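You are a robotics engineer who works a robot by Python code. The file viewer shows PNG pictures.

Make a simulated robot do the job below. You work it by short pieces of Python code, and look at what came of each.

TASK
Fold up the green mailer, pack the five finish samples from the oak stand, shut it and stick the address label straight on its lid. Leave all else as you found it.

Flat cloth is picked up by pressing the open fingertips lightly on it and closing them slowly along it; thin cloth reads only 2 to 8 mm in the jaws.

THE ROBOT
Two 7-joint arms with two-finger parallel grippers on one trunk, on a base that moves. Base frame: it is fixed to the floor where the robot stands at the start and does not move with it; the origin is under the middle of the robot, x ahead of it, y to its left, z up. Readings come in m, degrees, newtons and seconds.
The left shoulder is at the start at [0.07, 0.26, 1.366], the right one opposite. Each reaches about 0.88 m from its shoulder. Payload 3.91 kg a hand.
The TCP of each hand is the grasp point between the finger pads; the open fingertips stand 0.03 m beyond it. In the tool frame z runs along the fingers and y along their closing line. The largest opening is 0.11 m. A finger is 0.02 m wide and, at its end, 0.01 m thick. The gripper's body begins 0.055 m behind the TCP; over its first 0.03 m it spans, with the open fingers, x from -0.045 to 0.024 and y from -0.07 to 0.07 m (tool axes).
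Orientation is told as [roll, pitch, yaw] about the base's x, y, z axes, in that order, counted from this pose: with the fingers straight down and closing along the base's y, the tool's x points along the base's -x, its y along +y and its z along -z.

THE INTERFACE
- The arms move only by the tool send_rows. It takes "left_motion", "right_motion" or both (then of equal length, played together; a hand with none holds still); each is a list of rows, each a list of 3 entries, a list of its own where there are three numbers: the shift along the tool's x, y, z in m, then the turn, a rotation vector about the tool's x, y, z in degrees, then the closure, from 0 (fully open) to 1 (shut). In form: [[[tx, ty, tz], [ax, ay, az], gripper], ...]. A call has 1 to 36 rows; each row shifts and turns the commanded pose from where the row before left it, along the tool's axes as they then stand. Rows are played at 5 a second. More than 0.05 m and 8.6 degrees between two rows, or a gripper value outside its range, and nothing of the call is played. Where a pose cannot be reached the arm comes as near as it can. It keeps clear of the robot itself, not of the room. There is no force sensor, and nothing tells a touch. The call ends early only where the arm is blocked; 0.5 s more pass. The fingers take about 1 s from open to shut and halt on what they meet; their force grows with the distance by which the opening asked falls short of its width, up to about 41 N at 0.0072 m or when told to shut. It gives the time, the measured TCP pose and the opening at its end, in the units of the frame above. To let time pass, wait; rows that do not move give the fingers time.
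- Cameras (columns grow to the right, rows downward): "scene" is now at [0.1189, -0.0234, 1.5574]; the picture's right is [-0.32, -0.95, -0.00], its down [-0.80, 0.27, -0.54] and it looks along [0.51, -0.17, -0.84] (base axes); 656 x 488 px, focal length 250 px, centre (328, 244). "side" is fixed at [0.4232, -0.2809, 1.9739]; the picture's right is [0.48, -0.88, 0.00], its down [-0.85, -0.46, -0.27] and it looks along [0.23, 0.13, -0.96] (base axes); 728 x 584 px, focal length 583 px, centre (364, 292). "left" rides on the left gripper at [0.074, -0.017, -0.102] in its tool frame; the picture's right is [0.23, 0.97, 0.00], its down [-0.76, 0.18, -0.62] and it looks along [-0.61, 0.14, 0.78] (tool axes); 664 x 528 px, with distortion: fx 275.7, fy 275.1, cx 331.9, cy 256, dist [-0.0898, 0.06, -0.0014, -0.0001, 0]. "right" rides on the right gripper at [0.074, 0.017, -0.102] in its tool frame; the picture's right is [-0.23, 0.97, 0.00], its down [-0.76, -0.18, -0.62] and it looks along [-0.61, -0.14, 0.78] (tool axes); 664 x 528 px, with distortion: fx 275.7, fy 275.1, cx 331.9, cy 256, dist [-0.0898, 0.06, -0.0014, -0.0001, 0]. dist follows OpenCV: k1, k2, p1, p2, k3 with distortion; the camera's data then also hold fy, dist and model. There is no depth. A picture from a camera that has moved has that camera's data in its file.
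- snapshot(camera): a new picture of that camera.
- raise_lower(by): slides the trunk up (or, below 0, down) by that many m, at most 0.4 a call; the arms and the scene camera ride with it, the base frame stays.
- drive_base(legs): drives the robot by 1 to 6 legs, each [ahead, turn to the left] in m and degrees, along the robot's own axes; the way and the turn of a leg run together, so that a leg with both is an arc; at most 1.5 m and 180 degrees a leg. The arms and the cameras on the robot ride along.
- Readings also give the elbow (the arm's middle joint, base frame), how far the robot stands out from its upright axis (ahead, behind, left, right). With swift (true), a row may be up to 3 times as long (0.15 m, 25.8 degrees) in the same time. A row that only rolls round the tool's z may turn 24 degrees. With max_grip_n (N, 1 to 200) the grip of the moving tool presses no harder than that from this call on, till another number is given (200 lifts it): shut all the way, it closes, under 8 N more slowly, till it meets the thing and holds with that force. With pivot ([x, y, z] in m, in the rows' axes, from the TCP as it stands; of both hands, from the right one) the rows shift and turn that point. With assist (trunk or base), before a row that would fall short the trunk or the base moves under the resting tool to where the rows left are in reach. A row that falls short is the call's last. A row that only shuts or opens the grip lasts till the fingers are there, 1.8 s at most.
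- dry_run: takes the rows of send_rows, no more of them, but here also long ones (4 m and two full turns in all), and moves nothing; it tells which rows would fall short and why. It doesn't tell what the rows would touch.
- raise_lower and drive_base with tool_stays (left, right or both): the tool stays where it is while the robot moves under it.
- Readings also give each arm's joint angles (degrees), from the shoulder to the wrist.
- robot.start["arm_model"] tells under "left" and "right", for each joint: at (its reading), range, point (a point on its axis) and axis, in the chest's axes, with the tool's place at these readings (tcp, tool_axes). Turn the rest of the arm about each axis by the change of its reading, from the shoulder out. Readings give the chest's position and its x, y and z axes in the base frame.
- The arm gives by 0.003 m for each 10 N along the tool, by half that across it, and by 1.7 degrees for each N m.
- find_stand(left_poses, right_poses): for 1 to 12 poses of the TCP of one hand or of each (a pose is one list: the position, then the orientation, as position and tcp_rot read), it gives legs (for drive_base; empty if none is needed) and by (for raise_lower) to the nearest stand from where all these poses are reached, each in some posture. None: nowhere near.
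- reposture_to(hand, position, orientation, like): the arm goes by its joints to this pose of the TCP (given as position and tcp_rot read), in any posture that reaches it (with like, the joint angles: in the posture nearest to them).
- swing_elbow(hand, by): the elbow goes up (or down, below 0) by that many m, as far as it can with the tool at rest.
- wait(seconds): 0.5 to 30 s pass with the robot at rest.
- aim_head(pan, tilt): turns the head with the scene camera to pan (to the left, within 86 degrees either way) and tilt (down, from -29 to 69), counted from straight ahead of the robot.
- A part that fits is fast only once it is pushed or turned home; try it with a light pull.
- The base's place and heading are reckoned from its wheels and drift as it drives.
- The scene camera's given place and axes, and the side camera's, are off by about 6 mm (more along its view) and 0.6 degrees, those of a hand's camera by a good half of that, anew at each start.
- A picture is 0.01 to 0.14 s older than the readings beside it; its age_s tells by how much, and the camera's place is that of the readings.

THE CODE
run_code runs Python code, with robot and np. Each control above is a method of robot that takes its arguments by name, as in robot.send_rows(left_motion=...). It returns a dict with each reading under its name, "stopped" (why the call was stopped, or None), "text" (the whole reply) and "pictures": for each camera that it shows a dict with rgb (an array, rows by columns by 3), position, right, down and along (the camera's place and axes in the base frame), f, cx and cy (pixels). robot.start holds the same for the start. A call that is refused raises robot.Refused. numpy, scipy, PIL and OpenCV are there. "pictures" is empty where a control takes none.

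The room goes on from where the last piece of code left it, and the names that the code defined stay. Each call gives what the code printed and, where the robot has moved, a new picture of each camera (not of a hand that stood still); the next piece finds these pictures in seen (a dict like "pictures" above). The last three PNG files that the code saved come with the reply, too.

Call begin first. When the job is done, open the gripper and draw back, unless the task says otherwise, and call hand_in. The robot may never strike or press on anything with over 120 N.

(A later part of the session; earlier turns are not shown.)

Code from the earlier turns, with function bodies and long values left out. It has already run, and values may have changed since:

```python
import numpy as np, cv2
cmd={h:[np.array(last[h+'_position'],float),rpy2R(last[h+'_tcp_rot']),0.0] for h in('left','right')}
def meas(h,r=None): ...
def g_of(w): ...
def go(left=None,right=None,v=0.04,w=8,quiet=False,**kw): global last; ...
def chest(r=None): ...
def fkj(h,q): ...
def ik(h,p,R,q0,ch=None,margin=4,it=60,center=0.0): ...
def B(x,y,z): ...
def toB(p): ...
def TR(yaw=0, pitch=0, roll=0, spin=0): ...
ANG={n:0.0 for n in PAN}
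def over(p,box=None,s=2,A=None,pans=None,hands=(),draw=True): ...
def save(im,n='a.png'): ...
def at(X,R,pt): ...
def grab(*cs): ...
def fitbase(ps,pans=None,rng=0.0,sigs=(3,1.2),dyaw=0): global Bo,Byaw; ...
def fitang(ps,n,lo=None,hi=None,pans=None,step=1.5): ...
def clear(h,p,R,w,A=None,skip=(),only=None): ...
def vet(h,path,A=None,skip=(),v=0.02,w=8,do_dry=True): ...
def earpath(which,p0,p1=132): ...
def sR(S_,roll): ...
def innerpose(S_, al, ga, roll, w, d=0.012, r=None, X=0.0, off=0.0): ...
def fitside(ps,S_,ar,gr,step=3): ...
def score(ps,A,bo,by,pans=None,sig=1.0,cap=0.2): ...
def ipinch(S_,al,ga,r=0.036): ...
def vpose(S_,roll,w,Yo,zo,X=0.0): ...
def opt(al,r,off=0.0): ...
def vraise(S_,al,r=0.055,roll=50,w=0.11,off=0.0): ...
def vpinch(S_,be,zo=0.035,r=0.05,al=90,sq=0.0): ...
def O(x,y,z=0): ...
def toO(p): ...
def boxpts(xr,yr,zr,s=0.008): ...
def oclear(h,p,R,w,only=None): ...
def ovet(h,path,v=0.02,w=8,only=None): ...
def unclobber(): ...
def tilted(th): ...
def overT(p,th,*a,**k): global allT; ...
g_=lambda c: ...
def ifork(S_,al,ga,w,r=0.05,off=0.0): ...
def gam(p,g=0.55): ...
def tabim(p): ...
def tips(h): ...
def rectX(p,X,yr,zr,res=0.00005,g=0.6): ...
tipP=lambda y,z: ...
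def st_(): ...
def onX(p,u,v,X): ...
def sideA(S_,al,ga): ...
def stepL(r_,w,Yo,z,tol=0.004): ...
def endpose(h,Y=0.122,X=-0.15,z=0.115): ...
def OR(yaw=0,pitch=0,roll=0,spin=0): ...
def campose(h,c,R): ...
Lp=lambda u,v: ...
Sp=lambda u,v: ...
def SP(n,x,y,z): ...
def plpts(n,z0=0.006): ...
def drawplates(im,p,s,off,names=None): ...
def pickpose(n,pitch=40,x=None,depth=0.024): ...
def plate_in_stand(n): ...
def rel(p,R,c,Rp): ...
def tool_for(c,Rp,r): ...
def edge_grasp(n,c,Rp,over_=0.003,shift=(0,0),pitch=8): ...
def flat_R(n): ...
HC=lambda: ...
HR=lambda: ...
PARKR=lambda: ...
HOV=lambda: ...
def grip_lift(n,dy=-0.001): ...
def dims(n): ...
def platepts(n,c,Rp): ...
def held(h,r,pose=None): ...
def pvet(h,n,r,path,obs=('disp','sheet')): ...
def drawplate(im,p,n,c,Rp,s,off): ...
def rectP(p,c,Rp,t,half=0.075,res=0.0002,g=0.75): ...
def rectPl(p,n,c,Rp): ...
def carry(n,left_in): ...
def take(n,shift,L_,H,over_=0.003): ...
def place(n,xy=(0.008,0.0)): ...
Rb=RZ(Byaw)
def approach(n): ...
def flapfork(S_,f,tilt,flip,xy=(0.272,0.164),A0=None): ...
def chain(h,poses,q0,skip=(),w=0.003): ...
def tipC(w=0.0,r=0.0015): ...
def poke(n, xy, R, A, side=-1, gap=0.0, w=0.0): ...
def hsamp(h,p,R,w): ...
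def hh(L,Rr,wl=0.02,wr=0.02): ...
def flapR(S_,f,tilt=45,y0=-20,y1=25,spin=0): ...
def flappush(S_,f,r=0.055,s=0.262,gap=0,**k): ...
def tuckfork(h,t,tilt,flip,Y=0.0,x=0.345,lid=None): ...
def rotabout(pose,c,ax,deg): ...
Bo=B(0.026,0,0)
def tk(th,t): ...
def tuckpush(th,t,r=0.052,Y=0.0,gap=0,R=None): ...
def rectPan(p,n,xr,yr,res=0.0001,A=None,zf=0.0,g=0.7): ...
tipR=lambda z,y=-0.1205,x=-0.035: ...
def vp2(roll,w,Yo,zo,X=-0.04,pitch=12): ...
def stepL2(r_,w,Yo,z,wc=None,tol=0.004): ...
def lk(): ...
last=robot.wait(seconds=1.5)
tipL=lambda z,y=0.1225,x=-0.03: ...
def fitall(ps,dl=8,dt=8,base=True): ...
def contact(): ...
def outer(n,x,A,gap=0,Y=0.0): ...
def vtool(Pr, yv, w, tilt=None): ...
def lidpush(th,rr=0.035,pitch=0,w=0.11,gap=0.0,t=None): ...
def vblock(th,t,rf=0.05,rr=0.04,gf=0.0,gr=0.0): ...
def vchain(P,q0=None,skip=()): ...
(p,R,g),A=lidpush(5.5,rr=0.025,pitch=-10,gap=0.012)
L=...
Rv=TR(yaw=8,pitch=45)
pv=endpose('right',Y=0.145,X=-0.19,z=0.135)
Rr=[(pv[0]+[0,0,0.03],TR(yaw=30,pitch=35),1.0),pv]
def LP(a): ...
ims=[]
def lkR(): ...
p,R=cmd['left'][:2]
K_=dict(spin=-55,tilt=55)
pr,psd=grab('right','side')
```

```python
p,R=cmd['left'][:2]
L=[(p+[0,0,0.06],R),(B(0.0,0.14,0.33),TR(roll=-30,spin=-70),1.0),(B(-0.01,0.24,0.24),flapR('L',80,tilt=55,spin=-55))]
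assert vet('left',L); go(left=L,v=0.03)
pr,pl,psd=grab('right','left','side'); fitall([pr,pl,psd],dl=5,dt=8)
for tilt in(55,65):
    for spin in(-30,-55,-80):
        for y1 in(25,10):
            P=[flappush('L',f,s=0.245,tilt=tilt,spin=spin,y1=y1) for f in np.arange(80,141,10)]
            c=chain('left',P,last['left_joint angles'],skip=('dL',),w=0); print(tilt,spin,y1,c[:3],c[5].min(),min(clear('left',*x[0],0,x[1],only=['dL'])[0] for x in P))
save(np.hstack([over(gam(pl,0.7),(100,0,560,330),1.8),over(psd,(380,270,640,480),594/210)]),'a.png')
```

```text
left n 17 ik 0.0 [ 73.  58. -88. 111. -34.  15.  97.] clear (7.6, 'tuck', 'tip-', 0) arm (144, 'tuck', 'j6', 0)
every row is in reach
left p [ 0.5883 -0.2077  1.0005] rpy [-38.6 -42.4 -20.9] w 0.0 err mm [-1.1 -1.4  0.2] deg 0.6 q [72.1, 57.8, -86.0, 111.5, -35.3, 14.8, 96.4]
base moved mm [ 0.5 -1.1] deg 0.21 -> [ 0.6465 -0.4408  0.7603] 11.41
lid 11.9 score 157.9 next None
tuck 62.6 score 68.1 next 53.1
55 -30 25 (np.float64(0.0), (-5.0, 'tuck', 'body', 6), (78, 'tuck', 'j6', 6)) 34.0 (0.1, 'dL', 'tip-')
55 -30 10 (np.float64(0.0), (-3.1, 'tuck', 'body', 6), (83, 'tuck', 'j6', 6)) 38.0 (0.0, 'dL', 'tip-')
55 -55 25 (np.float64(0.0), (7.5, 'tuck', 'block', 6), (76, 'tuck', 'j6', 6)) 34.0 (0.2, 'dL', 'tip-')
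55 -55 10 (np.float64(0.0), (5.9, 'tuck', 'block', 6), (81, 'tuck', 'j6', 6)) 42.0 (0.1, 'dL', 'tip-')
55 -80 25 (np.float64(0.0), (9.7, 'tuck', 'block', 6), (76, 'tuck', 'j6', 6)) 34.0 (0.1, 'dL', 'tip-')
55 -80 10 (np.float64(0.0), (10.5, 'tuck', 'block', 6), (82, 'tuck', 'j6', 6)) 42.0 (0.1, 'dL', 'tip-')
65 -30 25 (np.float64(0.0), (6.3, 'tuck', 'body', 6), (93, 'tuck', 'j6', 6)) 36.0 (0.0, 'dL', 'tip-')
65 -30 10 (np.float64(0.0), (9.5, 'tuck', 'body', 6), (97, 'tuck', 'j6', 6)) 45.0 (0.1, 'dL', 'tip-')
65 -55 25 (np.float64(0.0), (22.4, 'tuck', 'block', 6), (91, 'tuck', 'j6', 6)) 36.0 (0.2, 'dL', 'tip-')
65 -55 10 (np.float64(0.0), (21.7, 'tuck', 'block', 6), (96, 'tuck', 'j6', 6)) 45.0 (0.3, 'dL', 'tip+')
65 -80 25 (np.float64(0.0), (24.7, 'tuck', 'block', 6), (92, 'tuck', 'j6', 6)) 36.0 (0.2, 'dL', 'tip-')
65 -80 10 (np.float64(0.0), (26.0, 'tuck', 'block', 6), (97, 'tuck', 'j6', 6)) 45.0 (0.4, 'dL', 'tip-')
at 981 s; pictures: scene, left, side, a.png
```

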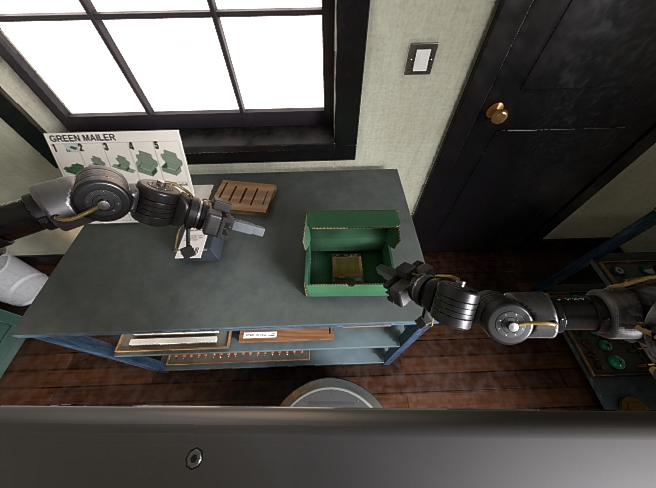

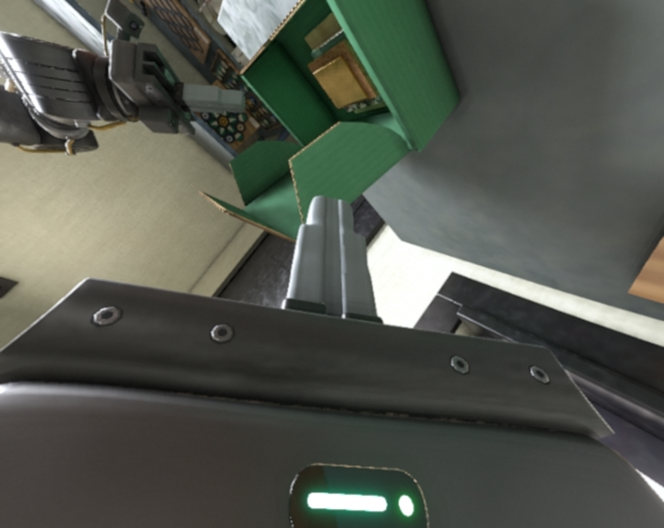

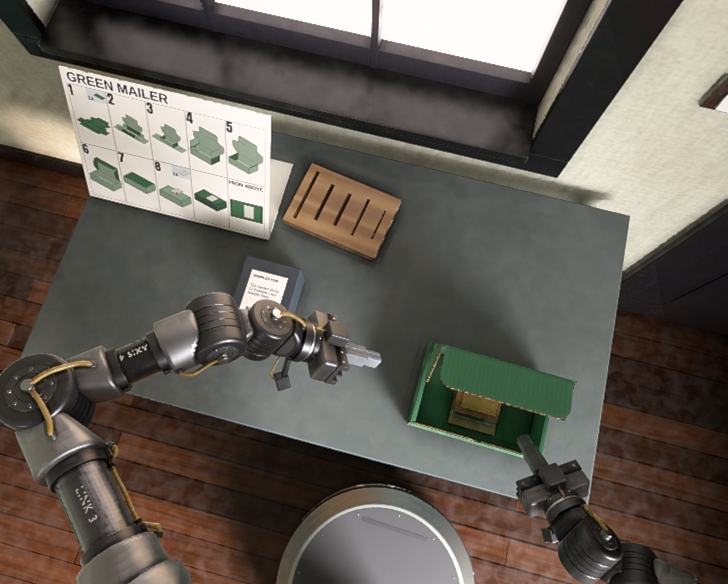

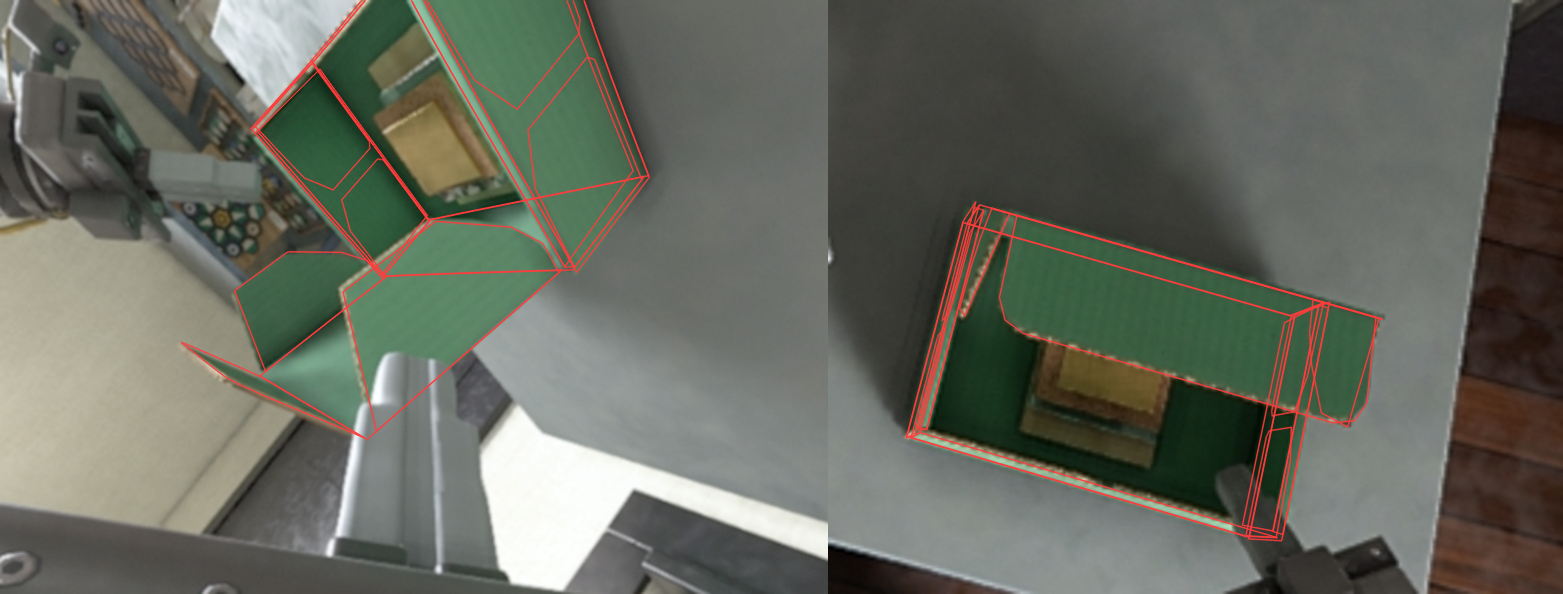

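```python
(pT_,RT_),_=tuckfork('right',ANG['tuck'],45,1,Y=0.045)
p,R=cmd['right'][:2]
Rr=[(p+Rb@[-0.01,-0.03,0.04],TR(yaw=40,pitch=55),g_of(0.04)),(pT_-RT_[:,2]*0.11,RT_,g_of(0.04)),(pT_-RT_[:,2]*0.075,RT_)]
assert vet('right',Rr+[(pT_,RT_)]); go(right=Rr,v=0.03)
pr=grab('right'); save(over(gam(pr,0.8),(100,0,560,330),2.2,hands=('right',)),'a.png')
```

```text
right n 20 ik 0.0 [ 42.  50. -75. 124.   8. -23. -25.] clear (13.7, 'tuck', 'body', 19) arm (86, 'tuck', 'j6', 19)
every row is in reach
right p [ 0.6208 -0.5705  1.0247] rpy [-78.9 -11.1 145.5] w 0.0398 err mm [-0.4 -2.9  3.7] deg 0.3 q [51.0, 63.5, -94.4, 132.8, 21.2, -19.1, -26.3]
at 985 s; pictures: scene, right, side, a.png
```

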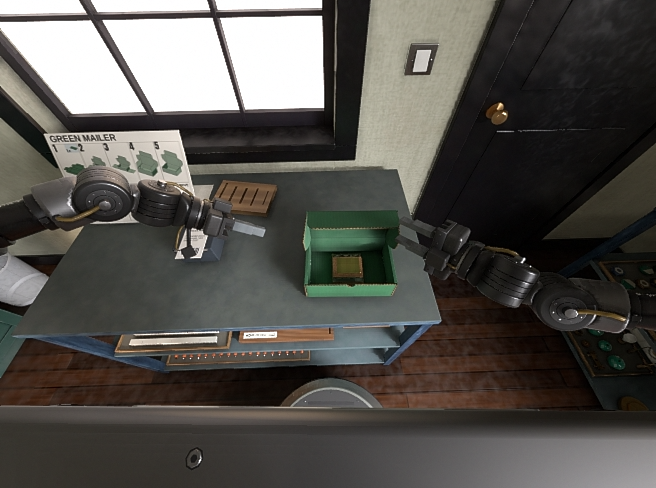

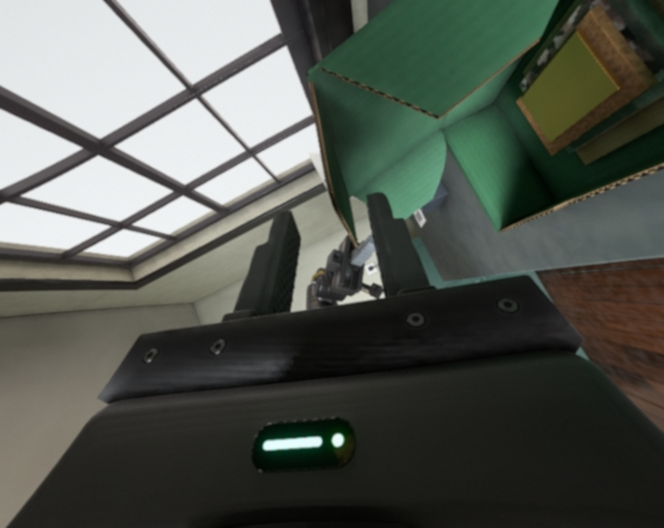

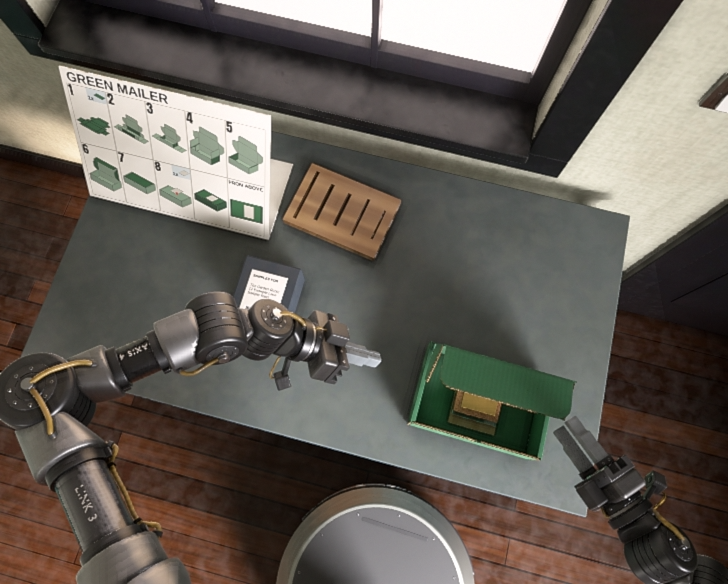

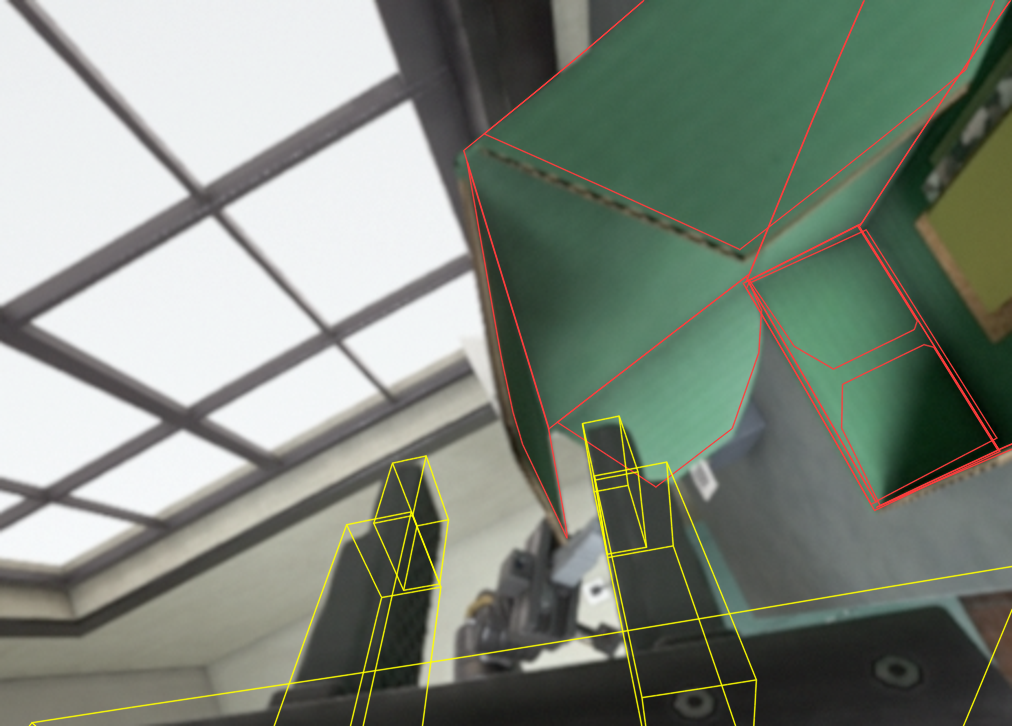

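```python
e=cmd['right'][0]-meas('right')[0]
go(right=[(pT_+e*0.7,RT_)],v=0.015,quiet=True); go(right=[(None,None,1.0)],max_grip_n=200)
go(right=[(cmd['right'][0]-[0,0,0.001],None)],v=0.002,quiet=True)
K_=dict(spin=-55,tilt=65,y1=20,s=0.245)
def overfold(S_,h,target):
    n='d'+S_; cams=lambda:grab('right','left','side')
    ps=cams(); fitall(ps,dl=4,dt=5)
    (p0,R0_),_=flappush(S_,80,gap=0.012,**K_); pre=[(p0-R0_[:,2]*0.04,R0_,1.0),(p0,R0_)]
    assert vet(h,pre); go(**{h:pre},v=0.025,quiet=True); off=cmd[h][0]-meas(h)[0]
    F=lambda f,gap=0:(lambda x:(x[0]+off,x[1]))(flappush(S_,f,gap=gap,**K_)[0])
    go(**{h:[F(f) for f in(84,92,100,108,116,124)]},v=0.008,quiet=True)
    ps=cams(); ANG[n]=122; fitbase(ps,['F','oL','oR','iL','iR','lid'],0,(3,2,1)); fitang(ps,n,108,136)
    go(**{h:[F(f) for f in(128,133,target)]},v=0.006,quiet=True)
    ps=cams(); fitbase(ps,['F','oL','oR','iL','iR','lid'],0,(2,1)); fitang(ps,n,target-12,target+10); pc=ps[0 if h=='right' else 1]
    im=over(gam(pc,0.7),(100,0,560,330),1.8,hands=(h,))
    go(**{h:[F(f) for f in(128,116,104,94)]+[F(84,0.025)]},v=0.012,quiet=True)
    ps=cams(); ANG[n]=90; fitbase(ps,['F','oL','oR','iL','iR','lid'],0,(2,1))
    for pp in([ps[0]],[ps[1]],[ps[2]],ps): fitang(pp,n,78,102)
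    save(np.hstack([im,over(gam(ps[0 if h=='right' else 1],0.7),(100,0,560,330),1.8)]),'a.png'); save(over(ps[2],(380,290,640,480),4),'b.png')
overfold('L','left',140)
```

```text
right p [ 0.6596 -0.5041  1.0084] rpy [-79.  -11.  145.5] w 0.0024 err mm [-1.5 -0.7  4.2] deg 0.2 q [52.8, 51.2, -92.2, 123.3, 18.5, -22.9, -23.7]
base moved mm [3.2 1. ] deg 0.41 -> [ 0.6494 -0.4392  0.7603] 11.82
lid 13.9 score 113.6 next None
tuck 56.9 score 45.9 next 22.4
left n 6 ik 0.0 [ 57.  44. -83.  94. -26.  20.  84.] clear (15.3, 'dL', 'tip-', 5) arm (159, 'dL', 'j6', 5)
every row is in reach
base moved mm [ 1.  -0.8] deg 0.14 -> [ 0.6505 -0.4397  0.7603] 11.96
dL 121.1 score 47.3 next 38.0
base moved mm [-0.4 -0.4] deg -0.08 -> [ 0.6502 -0.4401  0.7603] 11.88
dL 140.0 score 46.4 next 45.8
base moved mm [-0.1 -0.1] deg -0.03 -> [ 0.6502 -0.4402  0.7603] 11.84
dL 87.4 score 15.5 next 11.5
dL 94.9 score 18.3 next 8.4
dL 89.2 score 10.8 next 7.9
dL 90.4 score 41.2 next 35.3
at 996 s; pictures: scene, right, left, side, a.png, b.png
```

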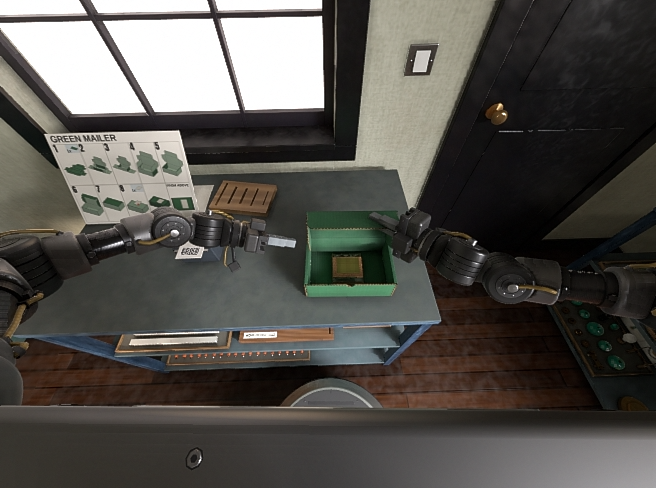

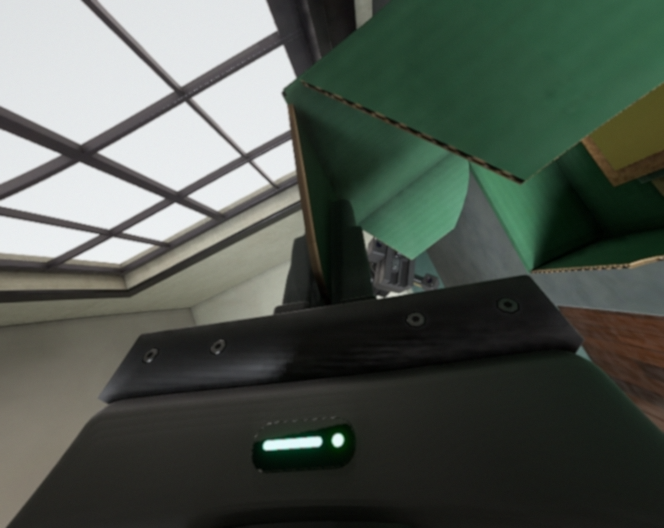

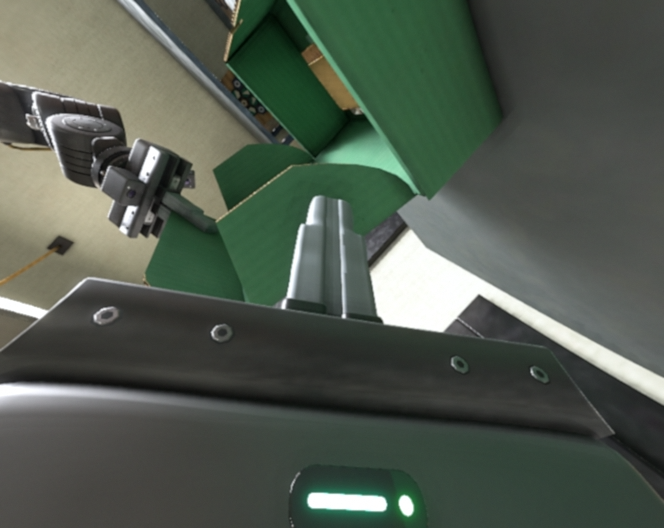

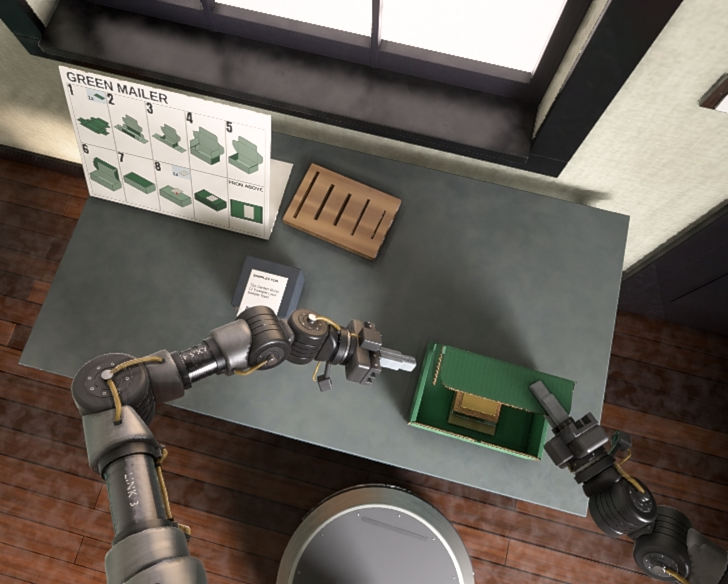

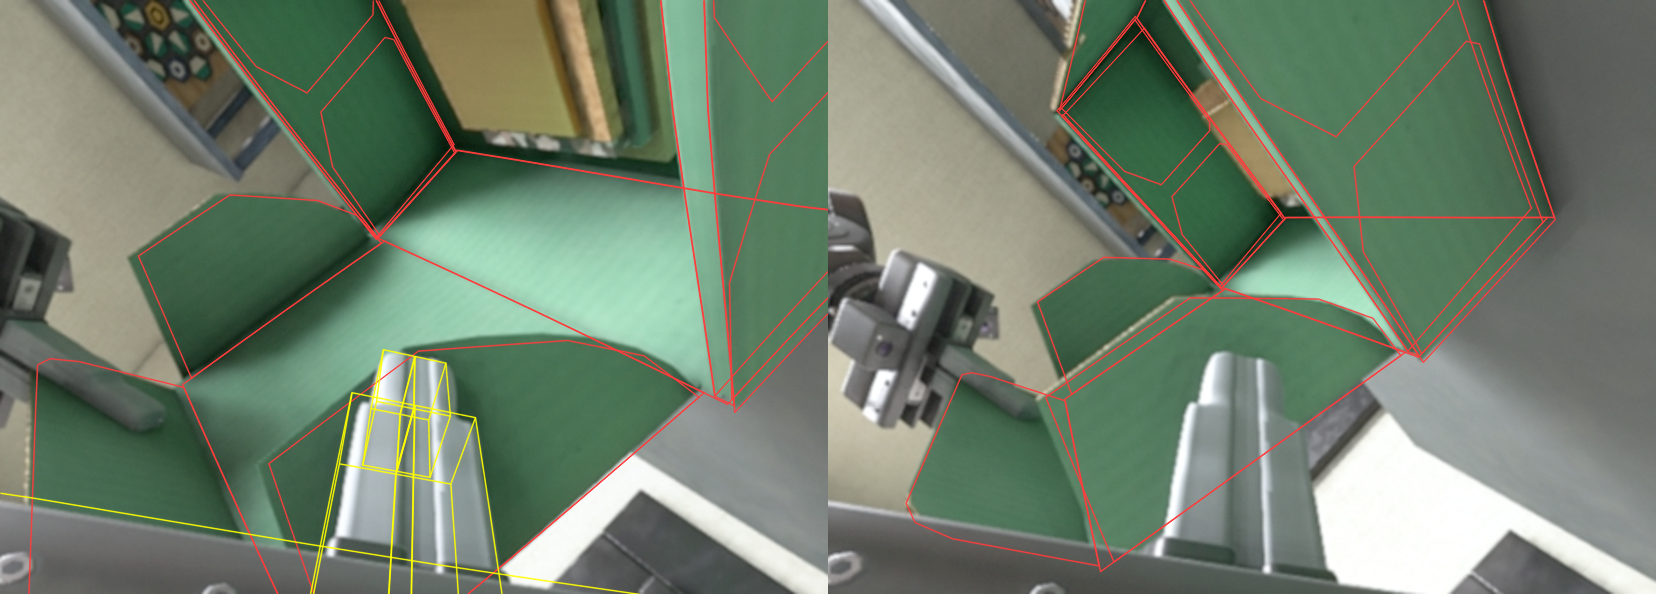

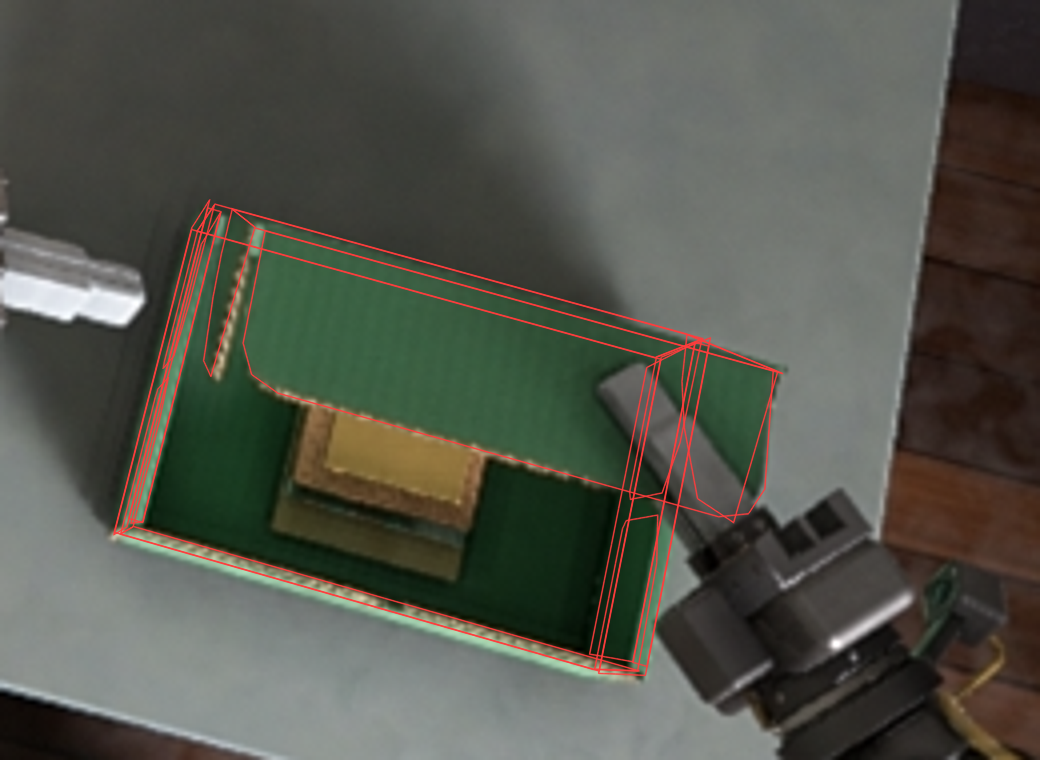

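```python
ANG.update(dL=91,dR=86,lid=12,tuck=62)
go(right=[(None,None,g_of(0.035))],quiet=True)
p,R=cmd['right'][:2]; KG=dict(spin=-55,tilt=55,y0=0,y1=0)
Rr=[(p-R[:,2]*0.085,R),(B(-0.04,-0.21,0.22),flapR('R',90,**KG),1.0)]
assert vet('right',Rr); go(right=Rr,v=0.03,quiet=True)
ps=grab('right','left','side'); fitall(ps,dl=5,dt=8)
(p,R,g),A=lidpush(ANG['lid'],rr=0.027,pitch=-10,gap=0.012)
L=[(B(-0.01,0.21,0.25),flapR('L',80,tilt=50,spin=-55),1.0),(B(0.0,0.12,0.34),TR(roll=-28,spin=-75),0.0),(p+[0,0,0.07],R,0.0),(p,R,g)]
assert vet('left',L); go(left=L,v=0.03)
def guideR(th,f,gap=0.0):
    A={**ANG,'lid':th,'dR':f}; return poke('dR',(0.275,-(0.1145+0.042)),flapR('R',90,**KG),A,gap=gap),A
P=[guideR(a,92) for a in(12,20,28,36,44,48)]
print(chain('right',P,last['right_joint angles'],skip=('dR',),w=0),[hh(LP(A['lid']),x,0.11,0) for x,A in P])
pr=grab('right'); save(over(gam(pr,0.8),(100,0,560,330),2.2,hands=('right',)),'a.png')
```

```text
right n 18 ik 0.0 [ 67.  62. -80. 102. -47.  31.  78.] clear (11.3, 'tuck', 'fing-', 0) arm (103, 'tuck', 'j6', 0)
every row is in reach
base moved mm [-0.1  0.4] deg -0.64 -> [ 0.65   -0.4398  0.7603] 11.2
lid 13.0 score 133.3 next None
tuck 58.5 score 84.2 next 57.1
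left n 23 ik 0.0 [ 100.   -2. -110.   75.  -60.   27.   83.] clear (11.8, 'lid', 'tip+', 22) arm (124, 'tuck', 'j6', 22)
every row is in reach
left p [ 0.6642 -0.4311  1.0131] rpy [ -9.8 -13.7 -76.6] w 0.1101 err mm [-0.2 -1.5  3.4] deg 0.5 q [97.4, -1.3, -103.7, 73.5, -66.7, 23.4, 80.1]
(np.float64(0.0), (23.9, 'oR', 'tip-', 5), (131, 'lid', 'j6', 4), array([ 71.,  50., -89.,  92., -39.,  29.,  81.]), array([ 55.,  52., -77.,  96., -43.,  22.,  74.]), array([99., 73., 58., 48., 41., 86., 91.])) [115, 115, 115, 115, 115, 115]
at 1005 s; pictures: scene, right, left, side, a.png
```

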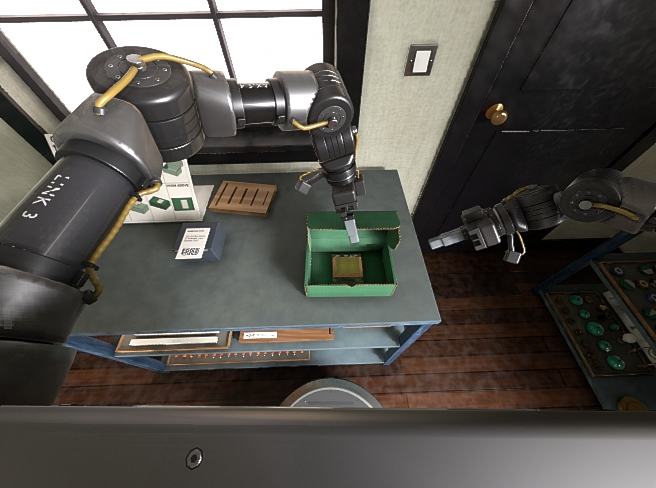

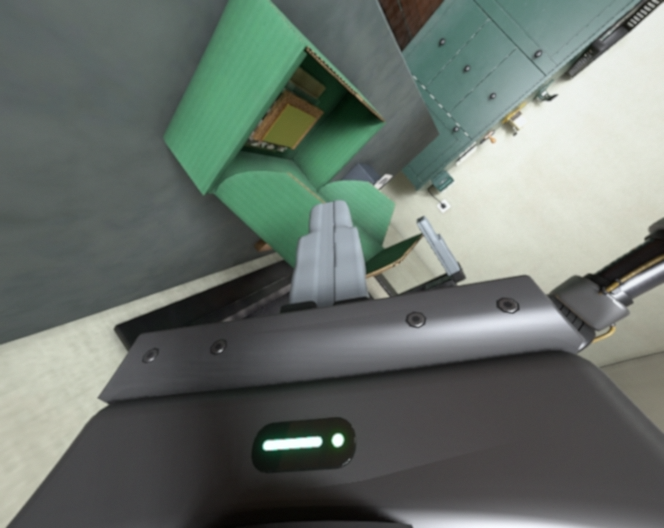

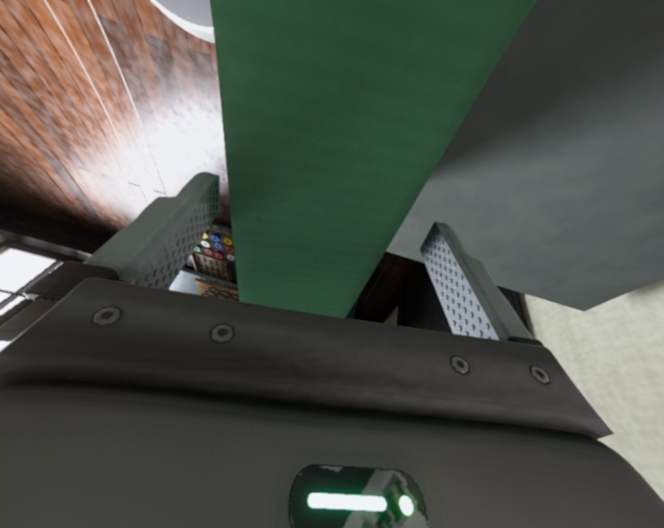

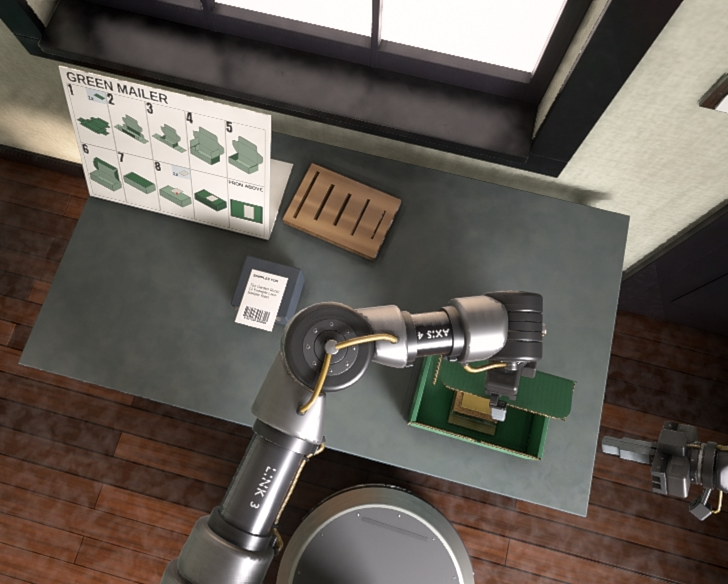

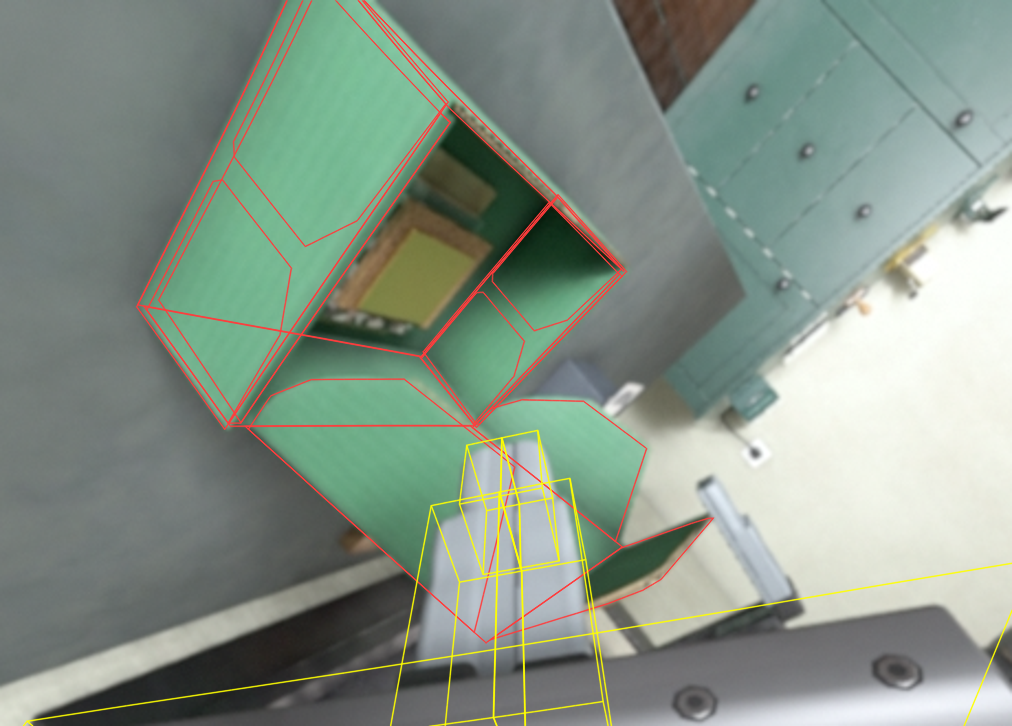

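```python
ANG['tuck']=61
Rr=[guideR(13,86,0.012)[0],guideR(13,95)[0]]; assert vet('right',Rr); go(right=Rr[:1],v=0.025,quiet=True); go(right=Rr[1:],v=0.006)
ths=(13,17,21,25,29,33)
go(left=[LP(a) for a in ths],right=[guideR(a,95)[0] for a in ths],v=0.006)
ANG.update(lid=33,dR=95); ps=grab('right','left','side'); fitall(ps,dl=10,dt=8); fitang(ps,'dR',80,105)
save(np.hstack([over(gam(ps[0],0.8),(100,0,560,330),1.8,hands=('right',)),over(ps[2],(380,290,640,480),594/190)]),'a.png')
```

```text
right n 5 ik 0.0 [ 71.  50. -90.  93. -39.  29.  82.] clear (-2.9, 'dR', 'tip+', 4) arm (133, 'tuck', 'j6', 4)
every row is in reach
right p [ 0.6909 -0.5791  0.9536] rpy [ 39.7 -42.1  50.2] w 0.0 err mm [-0.7 -0.5  2.7] deg 0.3 q [74.4, 50.0, -95.4, 93.6, -34.3, 29.4, 83.9]
left p [ 0.6162 -0.4407  0.9835] rpy [ -7.7 -13.7 -77. ] w 0.1101 err mm [ 1.9 -1.2  1.9] deg 0.2 q [93.3, 2.0, -101.1, 88.5, -65.3, 11.4, 89.7]
right p [ 0.6618 -0.5857  0.9249] rpy [ 39.7 -42.1  50.2] w 0.0 err mm [ 0.6 -1.   3.3] deg 0.3 q [69.9, 52.0, -95.7, 97.4, -31.7, 25.9, 82.0]
base moved mm [0.1 1.5] deg 0.75 -> [ 0.6498 -0.4384  0.7603] 11.95
lid 32.4 score 85.5 next 11.4
tuck 55.2 score 76.4 next 33.1
dR 90.9 score 33.6 next 31.6
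at 1012 s; pictures: scene, right, left, side, a.png
```

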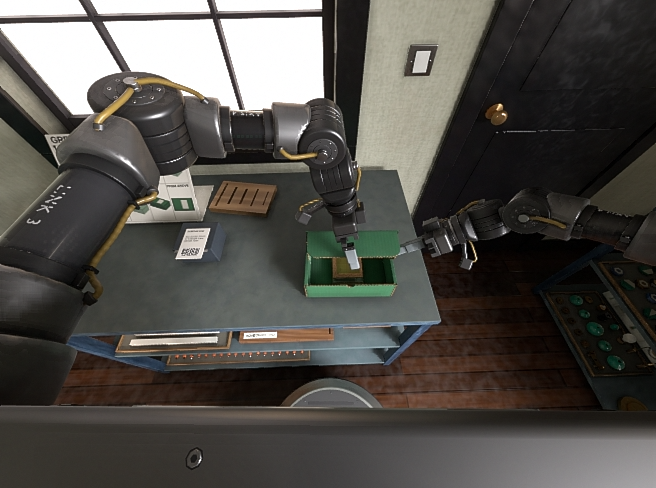

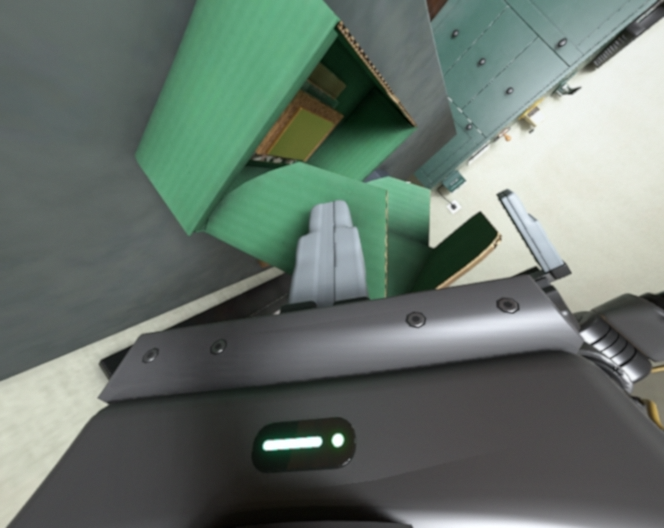

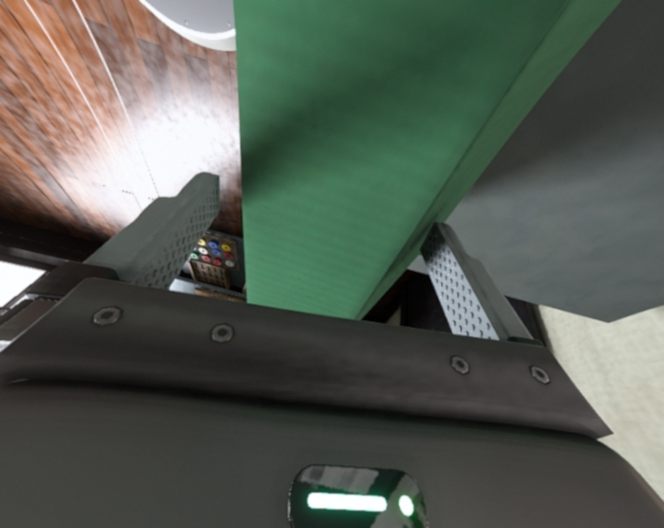

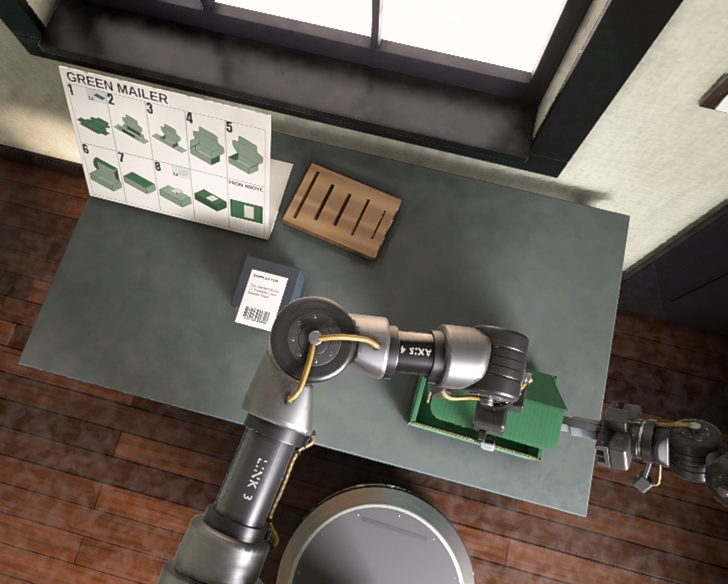

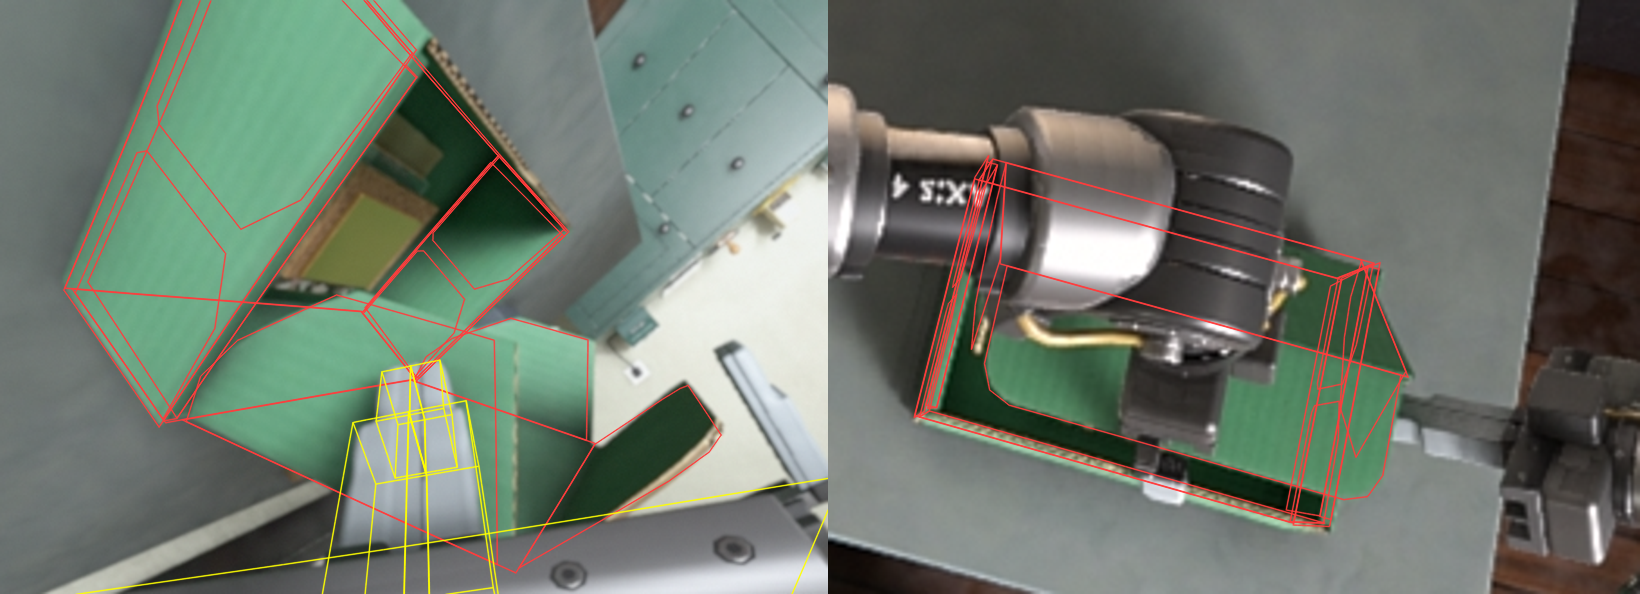

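```python
Bo=np.array([0.6494,-0.4396,Bo[2]]); Byaw=11.25; ANG.update(tuck=60,dR=95)
ths=(37,41,44,47,50)
go(left=[LP(a) for a in ths],right=[guideR(a,95)[0] for a in ths],v=0.006); ANG.update(lid=50,dR=88)
p,R=cmd['right'][:2]
Rr=[(p-R[:,2]*0.04,R),(B(-0.02,-0.24,0.20),TR(roll=40,pitch=5,spin=30),g_of(0.07))]
assert vet('right',Rr); go(right=Rr,v=0.025,quiet=True)
ps=grab('right','left','side'); fitall(ps,dl=10,dt=8)
save(np.hstack([over(gam(ps[0],0.8),(150,0,610,330),1.8),over(ps[2],(380,290,640,480),594/190)]),'a.png')
```

```text
left p [ 0.5892 -0.446   0.9534] rpy [ -3.6 -13.7 -78.2] w 0.1101 err mm [ 0.4 -1.7  2.6] deg 0.7 q [90.1, 2.6, -102.2, 96.1, -63.8, 1.3, 94.2]
right p [ 0.6439 -0.5886  0.8908] rpy [ 39.7 -42.1  50.3] w 0.0 err mm [-0.1 -0.8  1.3] deg 0.3 q [65.7, 52.1, -96.4, 97.1, -29.3, 24.4, 79.0]
right n 7 ik 0.0 [ 75.  61. -87. 102. -52.  19. 100.] clear (11.8, 'dR', 'tip+', 0) arm (148, 'lid', 'j6', 0)
every row is in reach
base moved mm [-0.1  0. ] deg -0.4 -> [ 0.6493 -0.4396  0.7603] 10.85
lid 49.0 score 134.8 next 18.0
tuck 55.4 score 90.4 next 38.2
at 1016 s; pictures: scene, right, left, side, a.png
```

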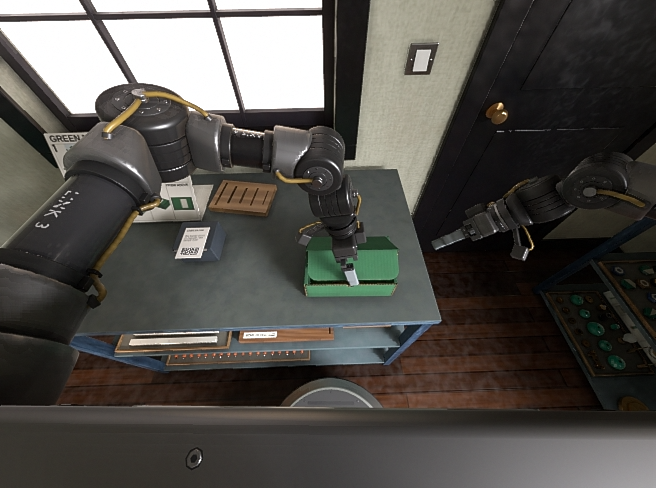

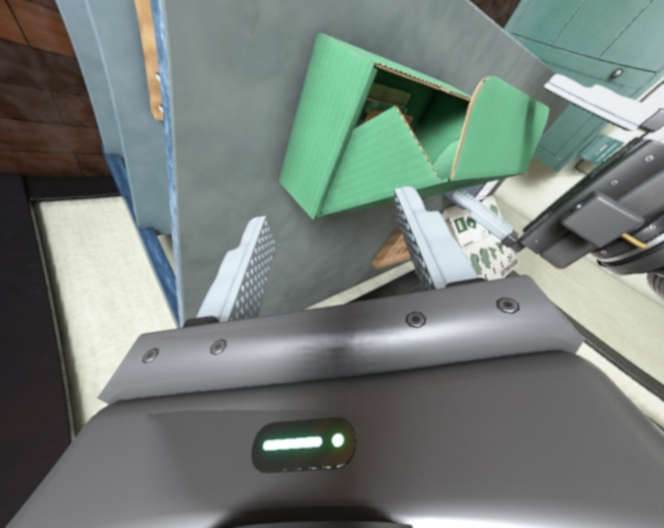

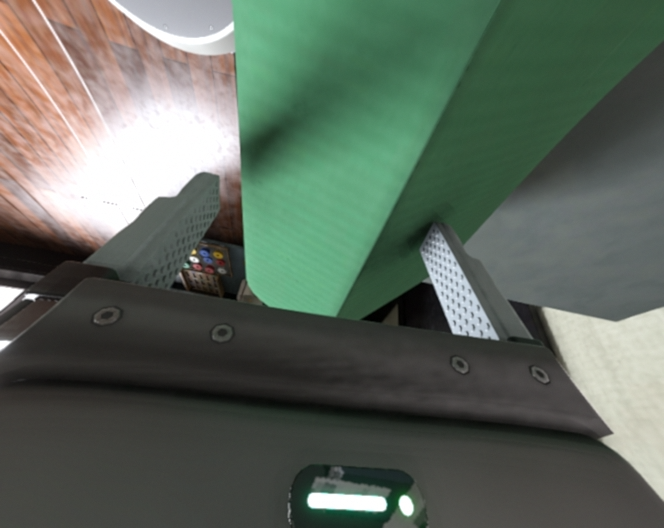

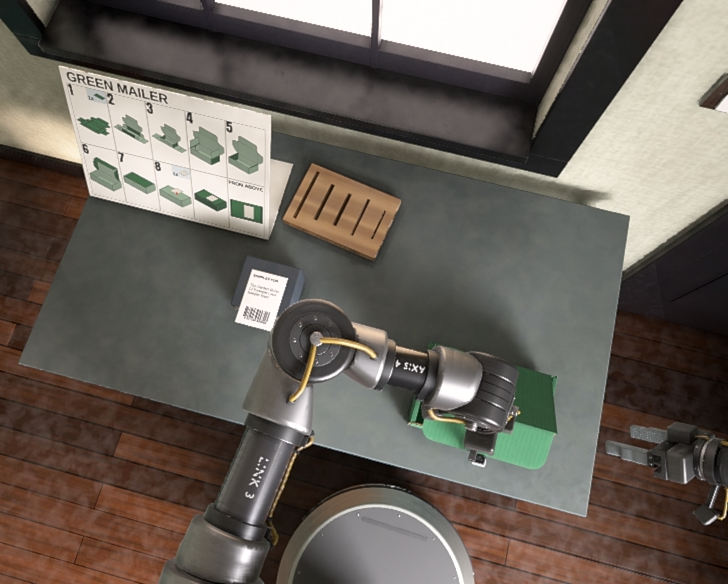

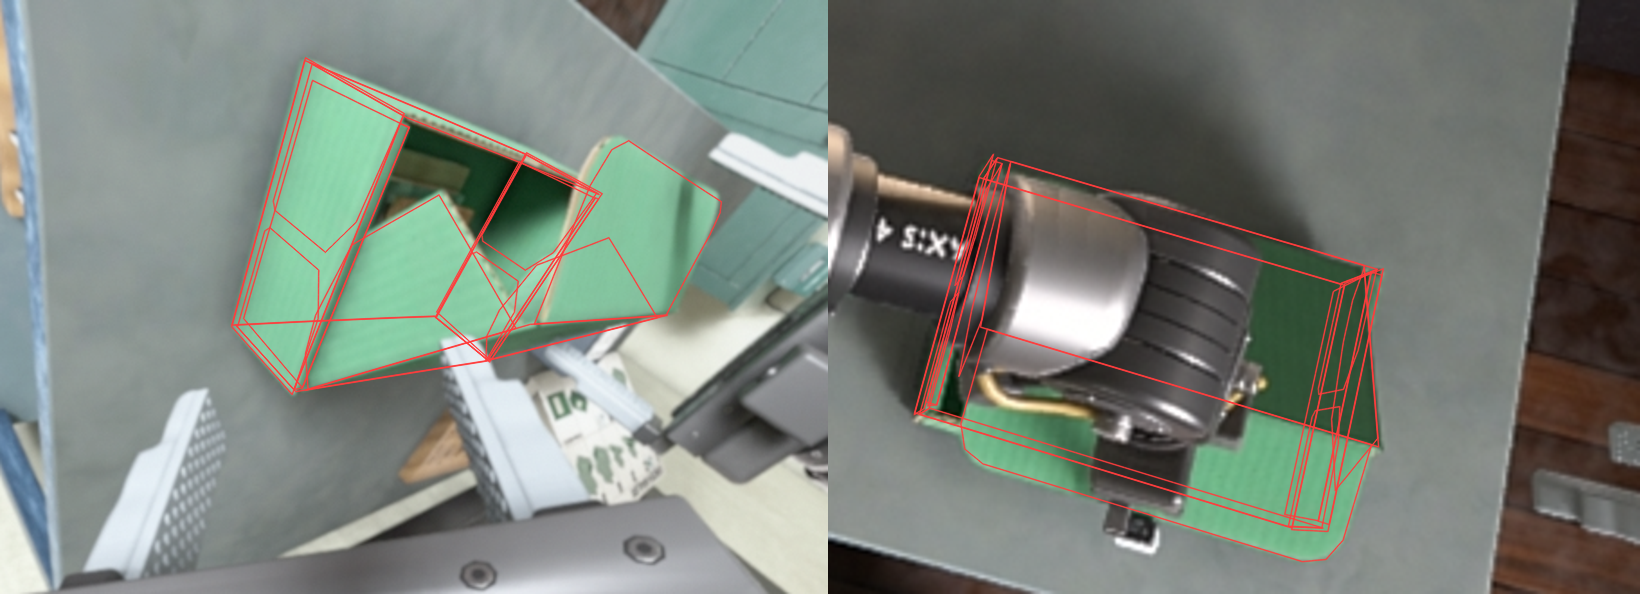

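```python
Byaw=11.1; ANG.update(lid=49.3,tuck=56)
RB=TR(roll=15); pb=lambda gap,z=0.042:at(B(0.0826+0.0105+gap,0,z),RB,(0,0,0.03))
Rr=[(B(0.08,-0.17,0.19),TR(roll=25,spin=10),g_of(0.075)),(pb(0.014,0.12),RB),(pb(0.012),RB),(pb(0.002),RB)]
print(vet('right',Rr)); print([hh(cmd['left'],x,0.11,0.075) for x in Rr],hh(vblock(50,60)[0],Rr[-1],0.08,0.075))
def arms(qL,qR):
    cp,cR=chest(); out=[]
    S=lambda h,q:(lambda pts:[(pts[5],0.065),(pts[4],0.062),(pts[4]*.67+pts[3]*.33,0.05),(pts[4]*.33+pts[3]*.67,0.055),(pts[3],0.075)])(fkj(h,q)[2]@cR.T+cp)
    return round(min(np.linalg.norm(a-b)-ra-rb for a,ra in S('left',qL) for b,rb in S('right',qR))*1000)
qR,e=ik('right',pb(0),RB,last['right_joint angles'],it=100,center=3); print(np.round(qR),e,arms(np.array(last['left_joint angles']),qR))
```

```text
right n 21 ik 0.0 [ 74.   6. -94.  52. -65.   2. 134.] clear (1.5, 'lid', 'fing-', 20) arm (77, 'lid', 'j6', 20)
every row is in reach
True
[125, 5, 2, 0] 0
[ 72.   6. -89.  51. -67.  -2. 131.] 2.3419107392764827e-08 73
at 1016 s; pictures: scene, side
```

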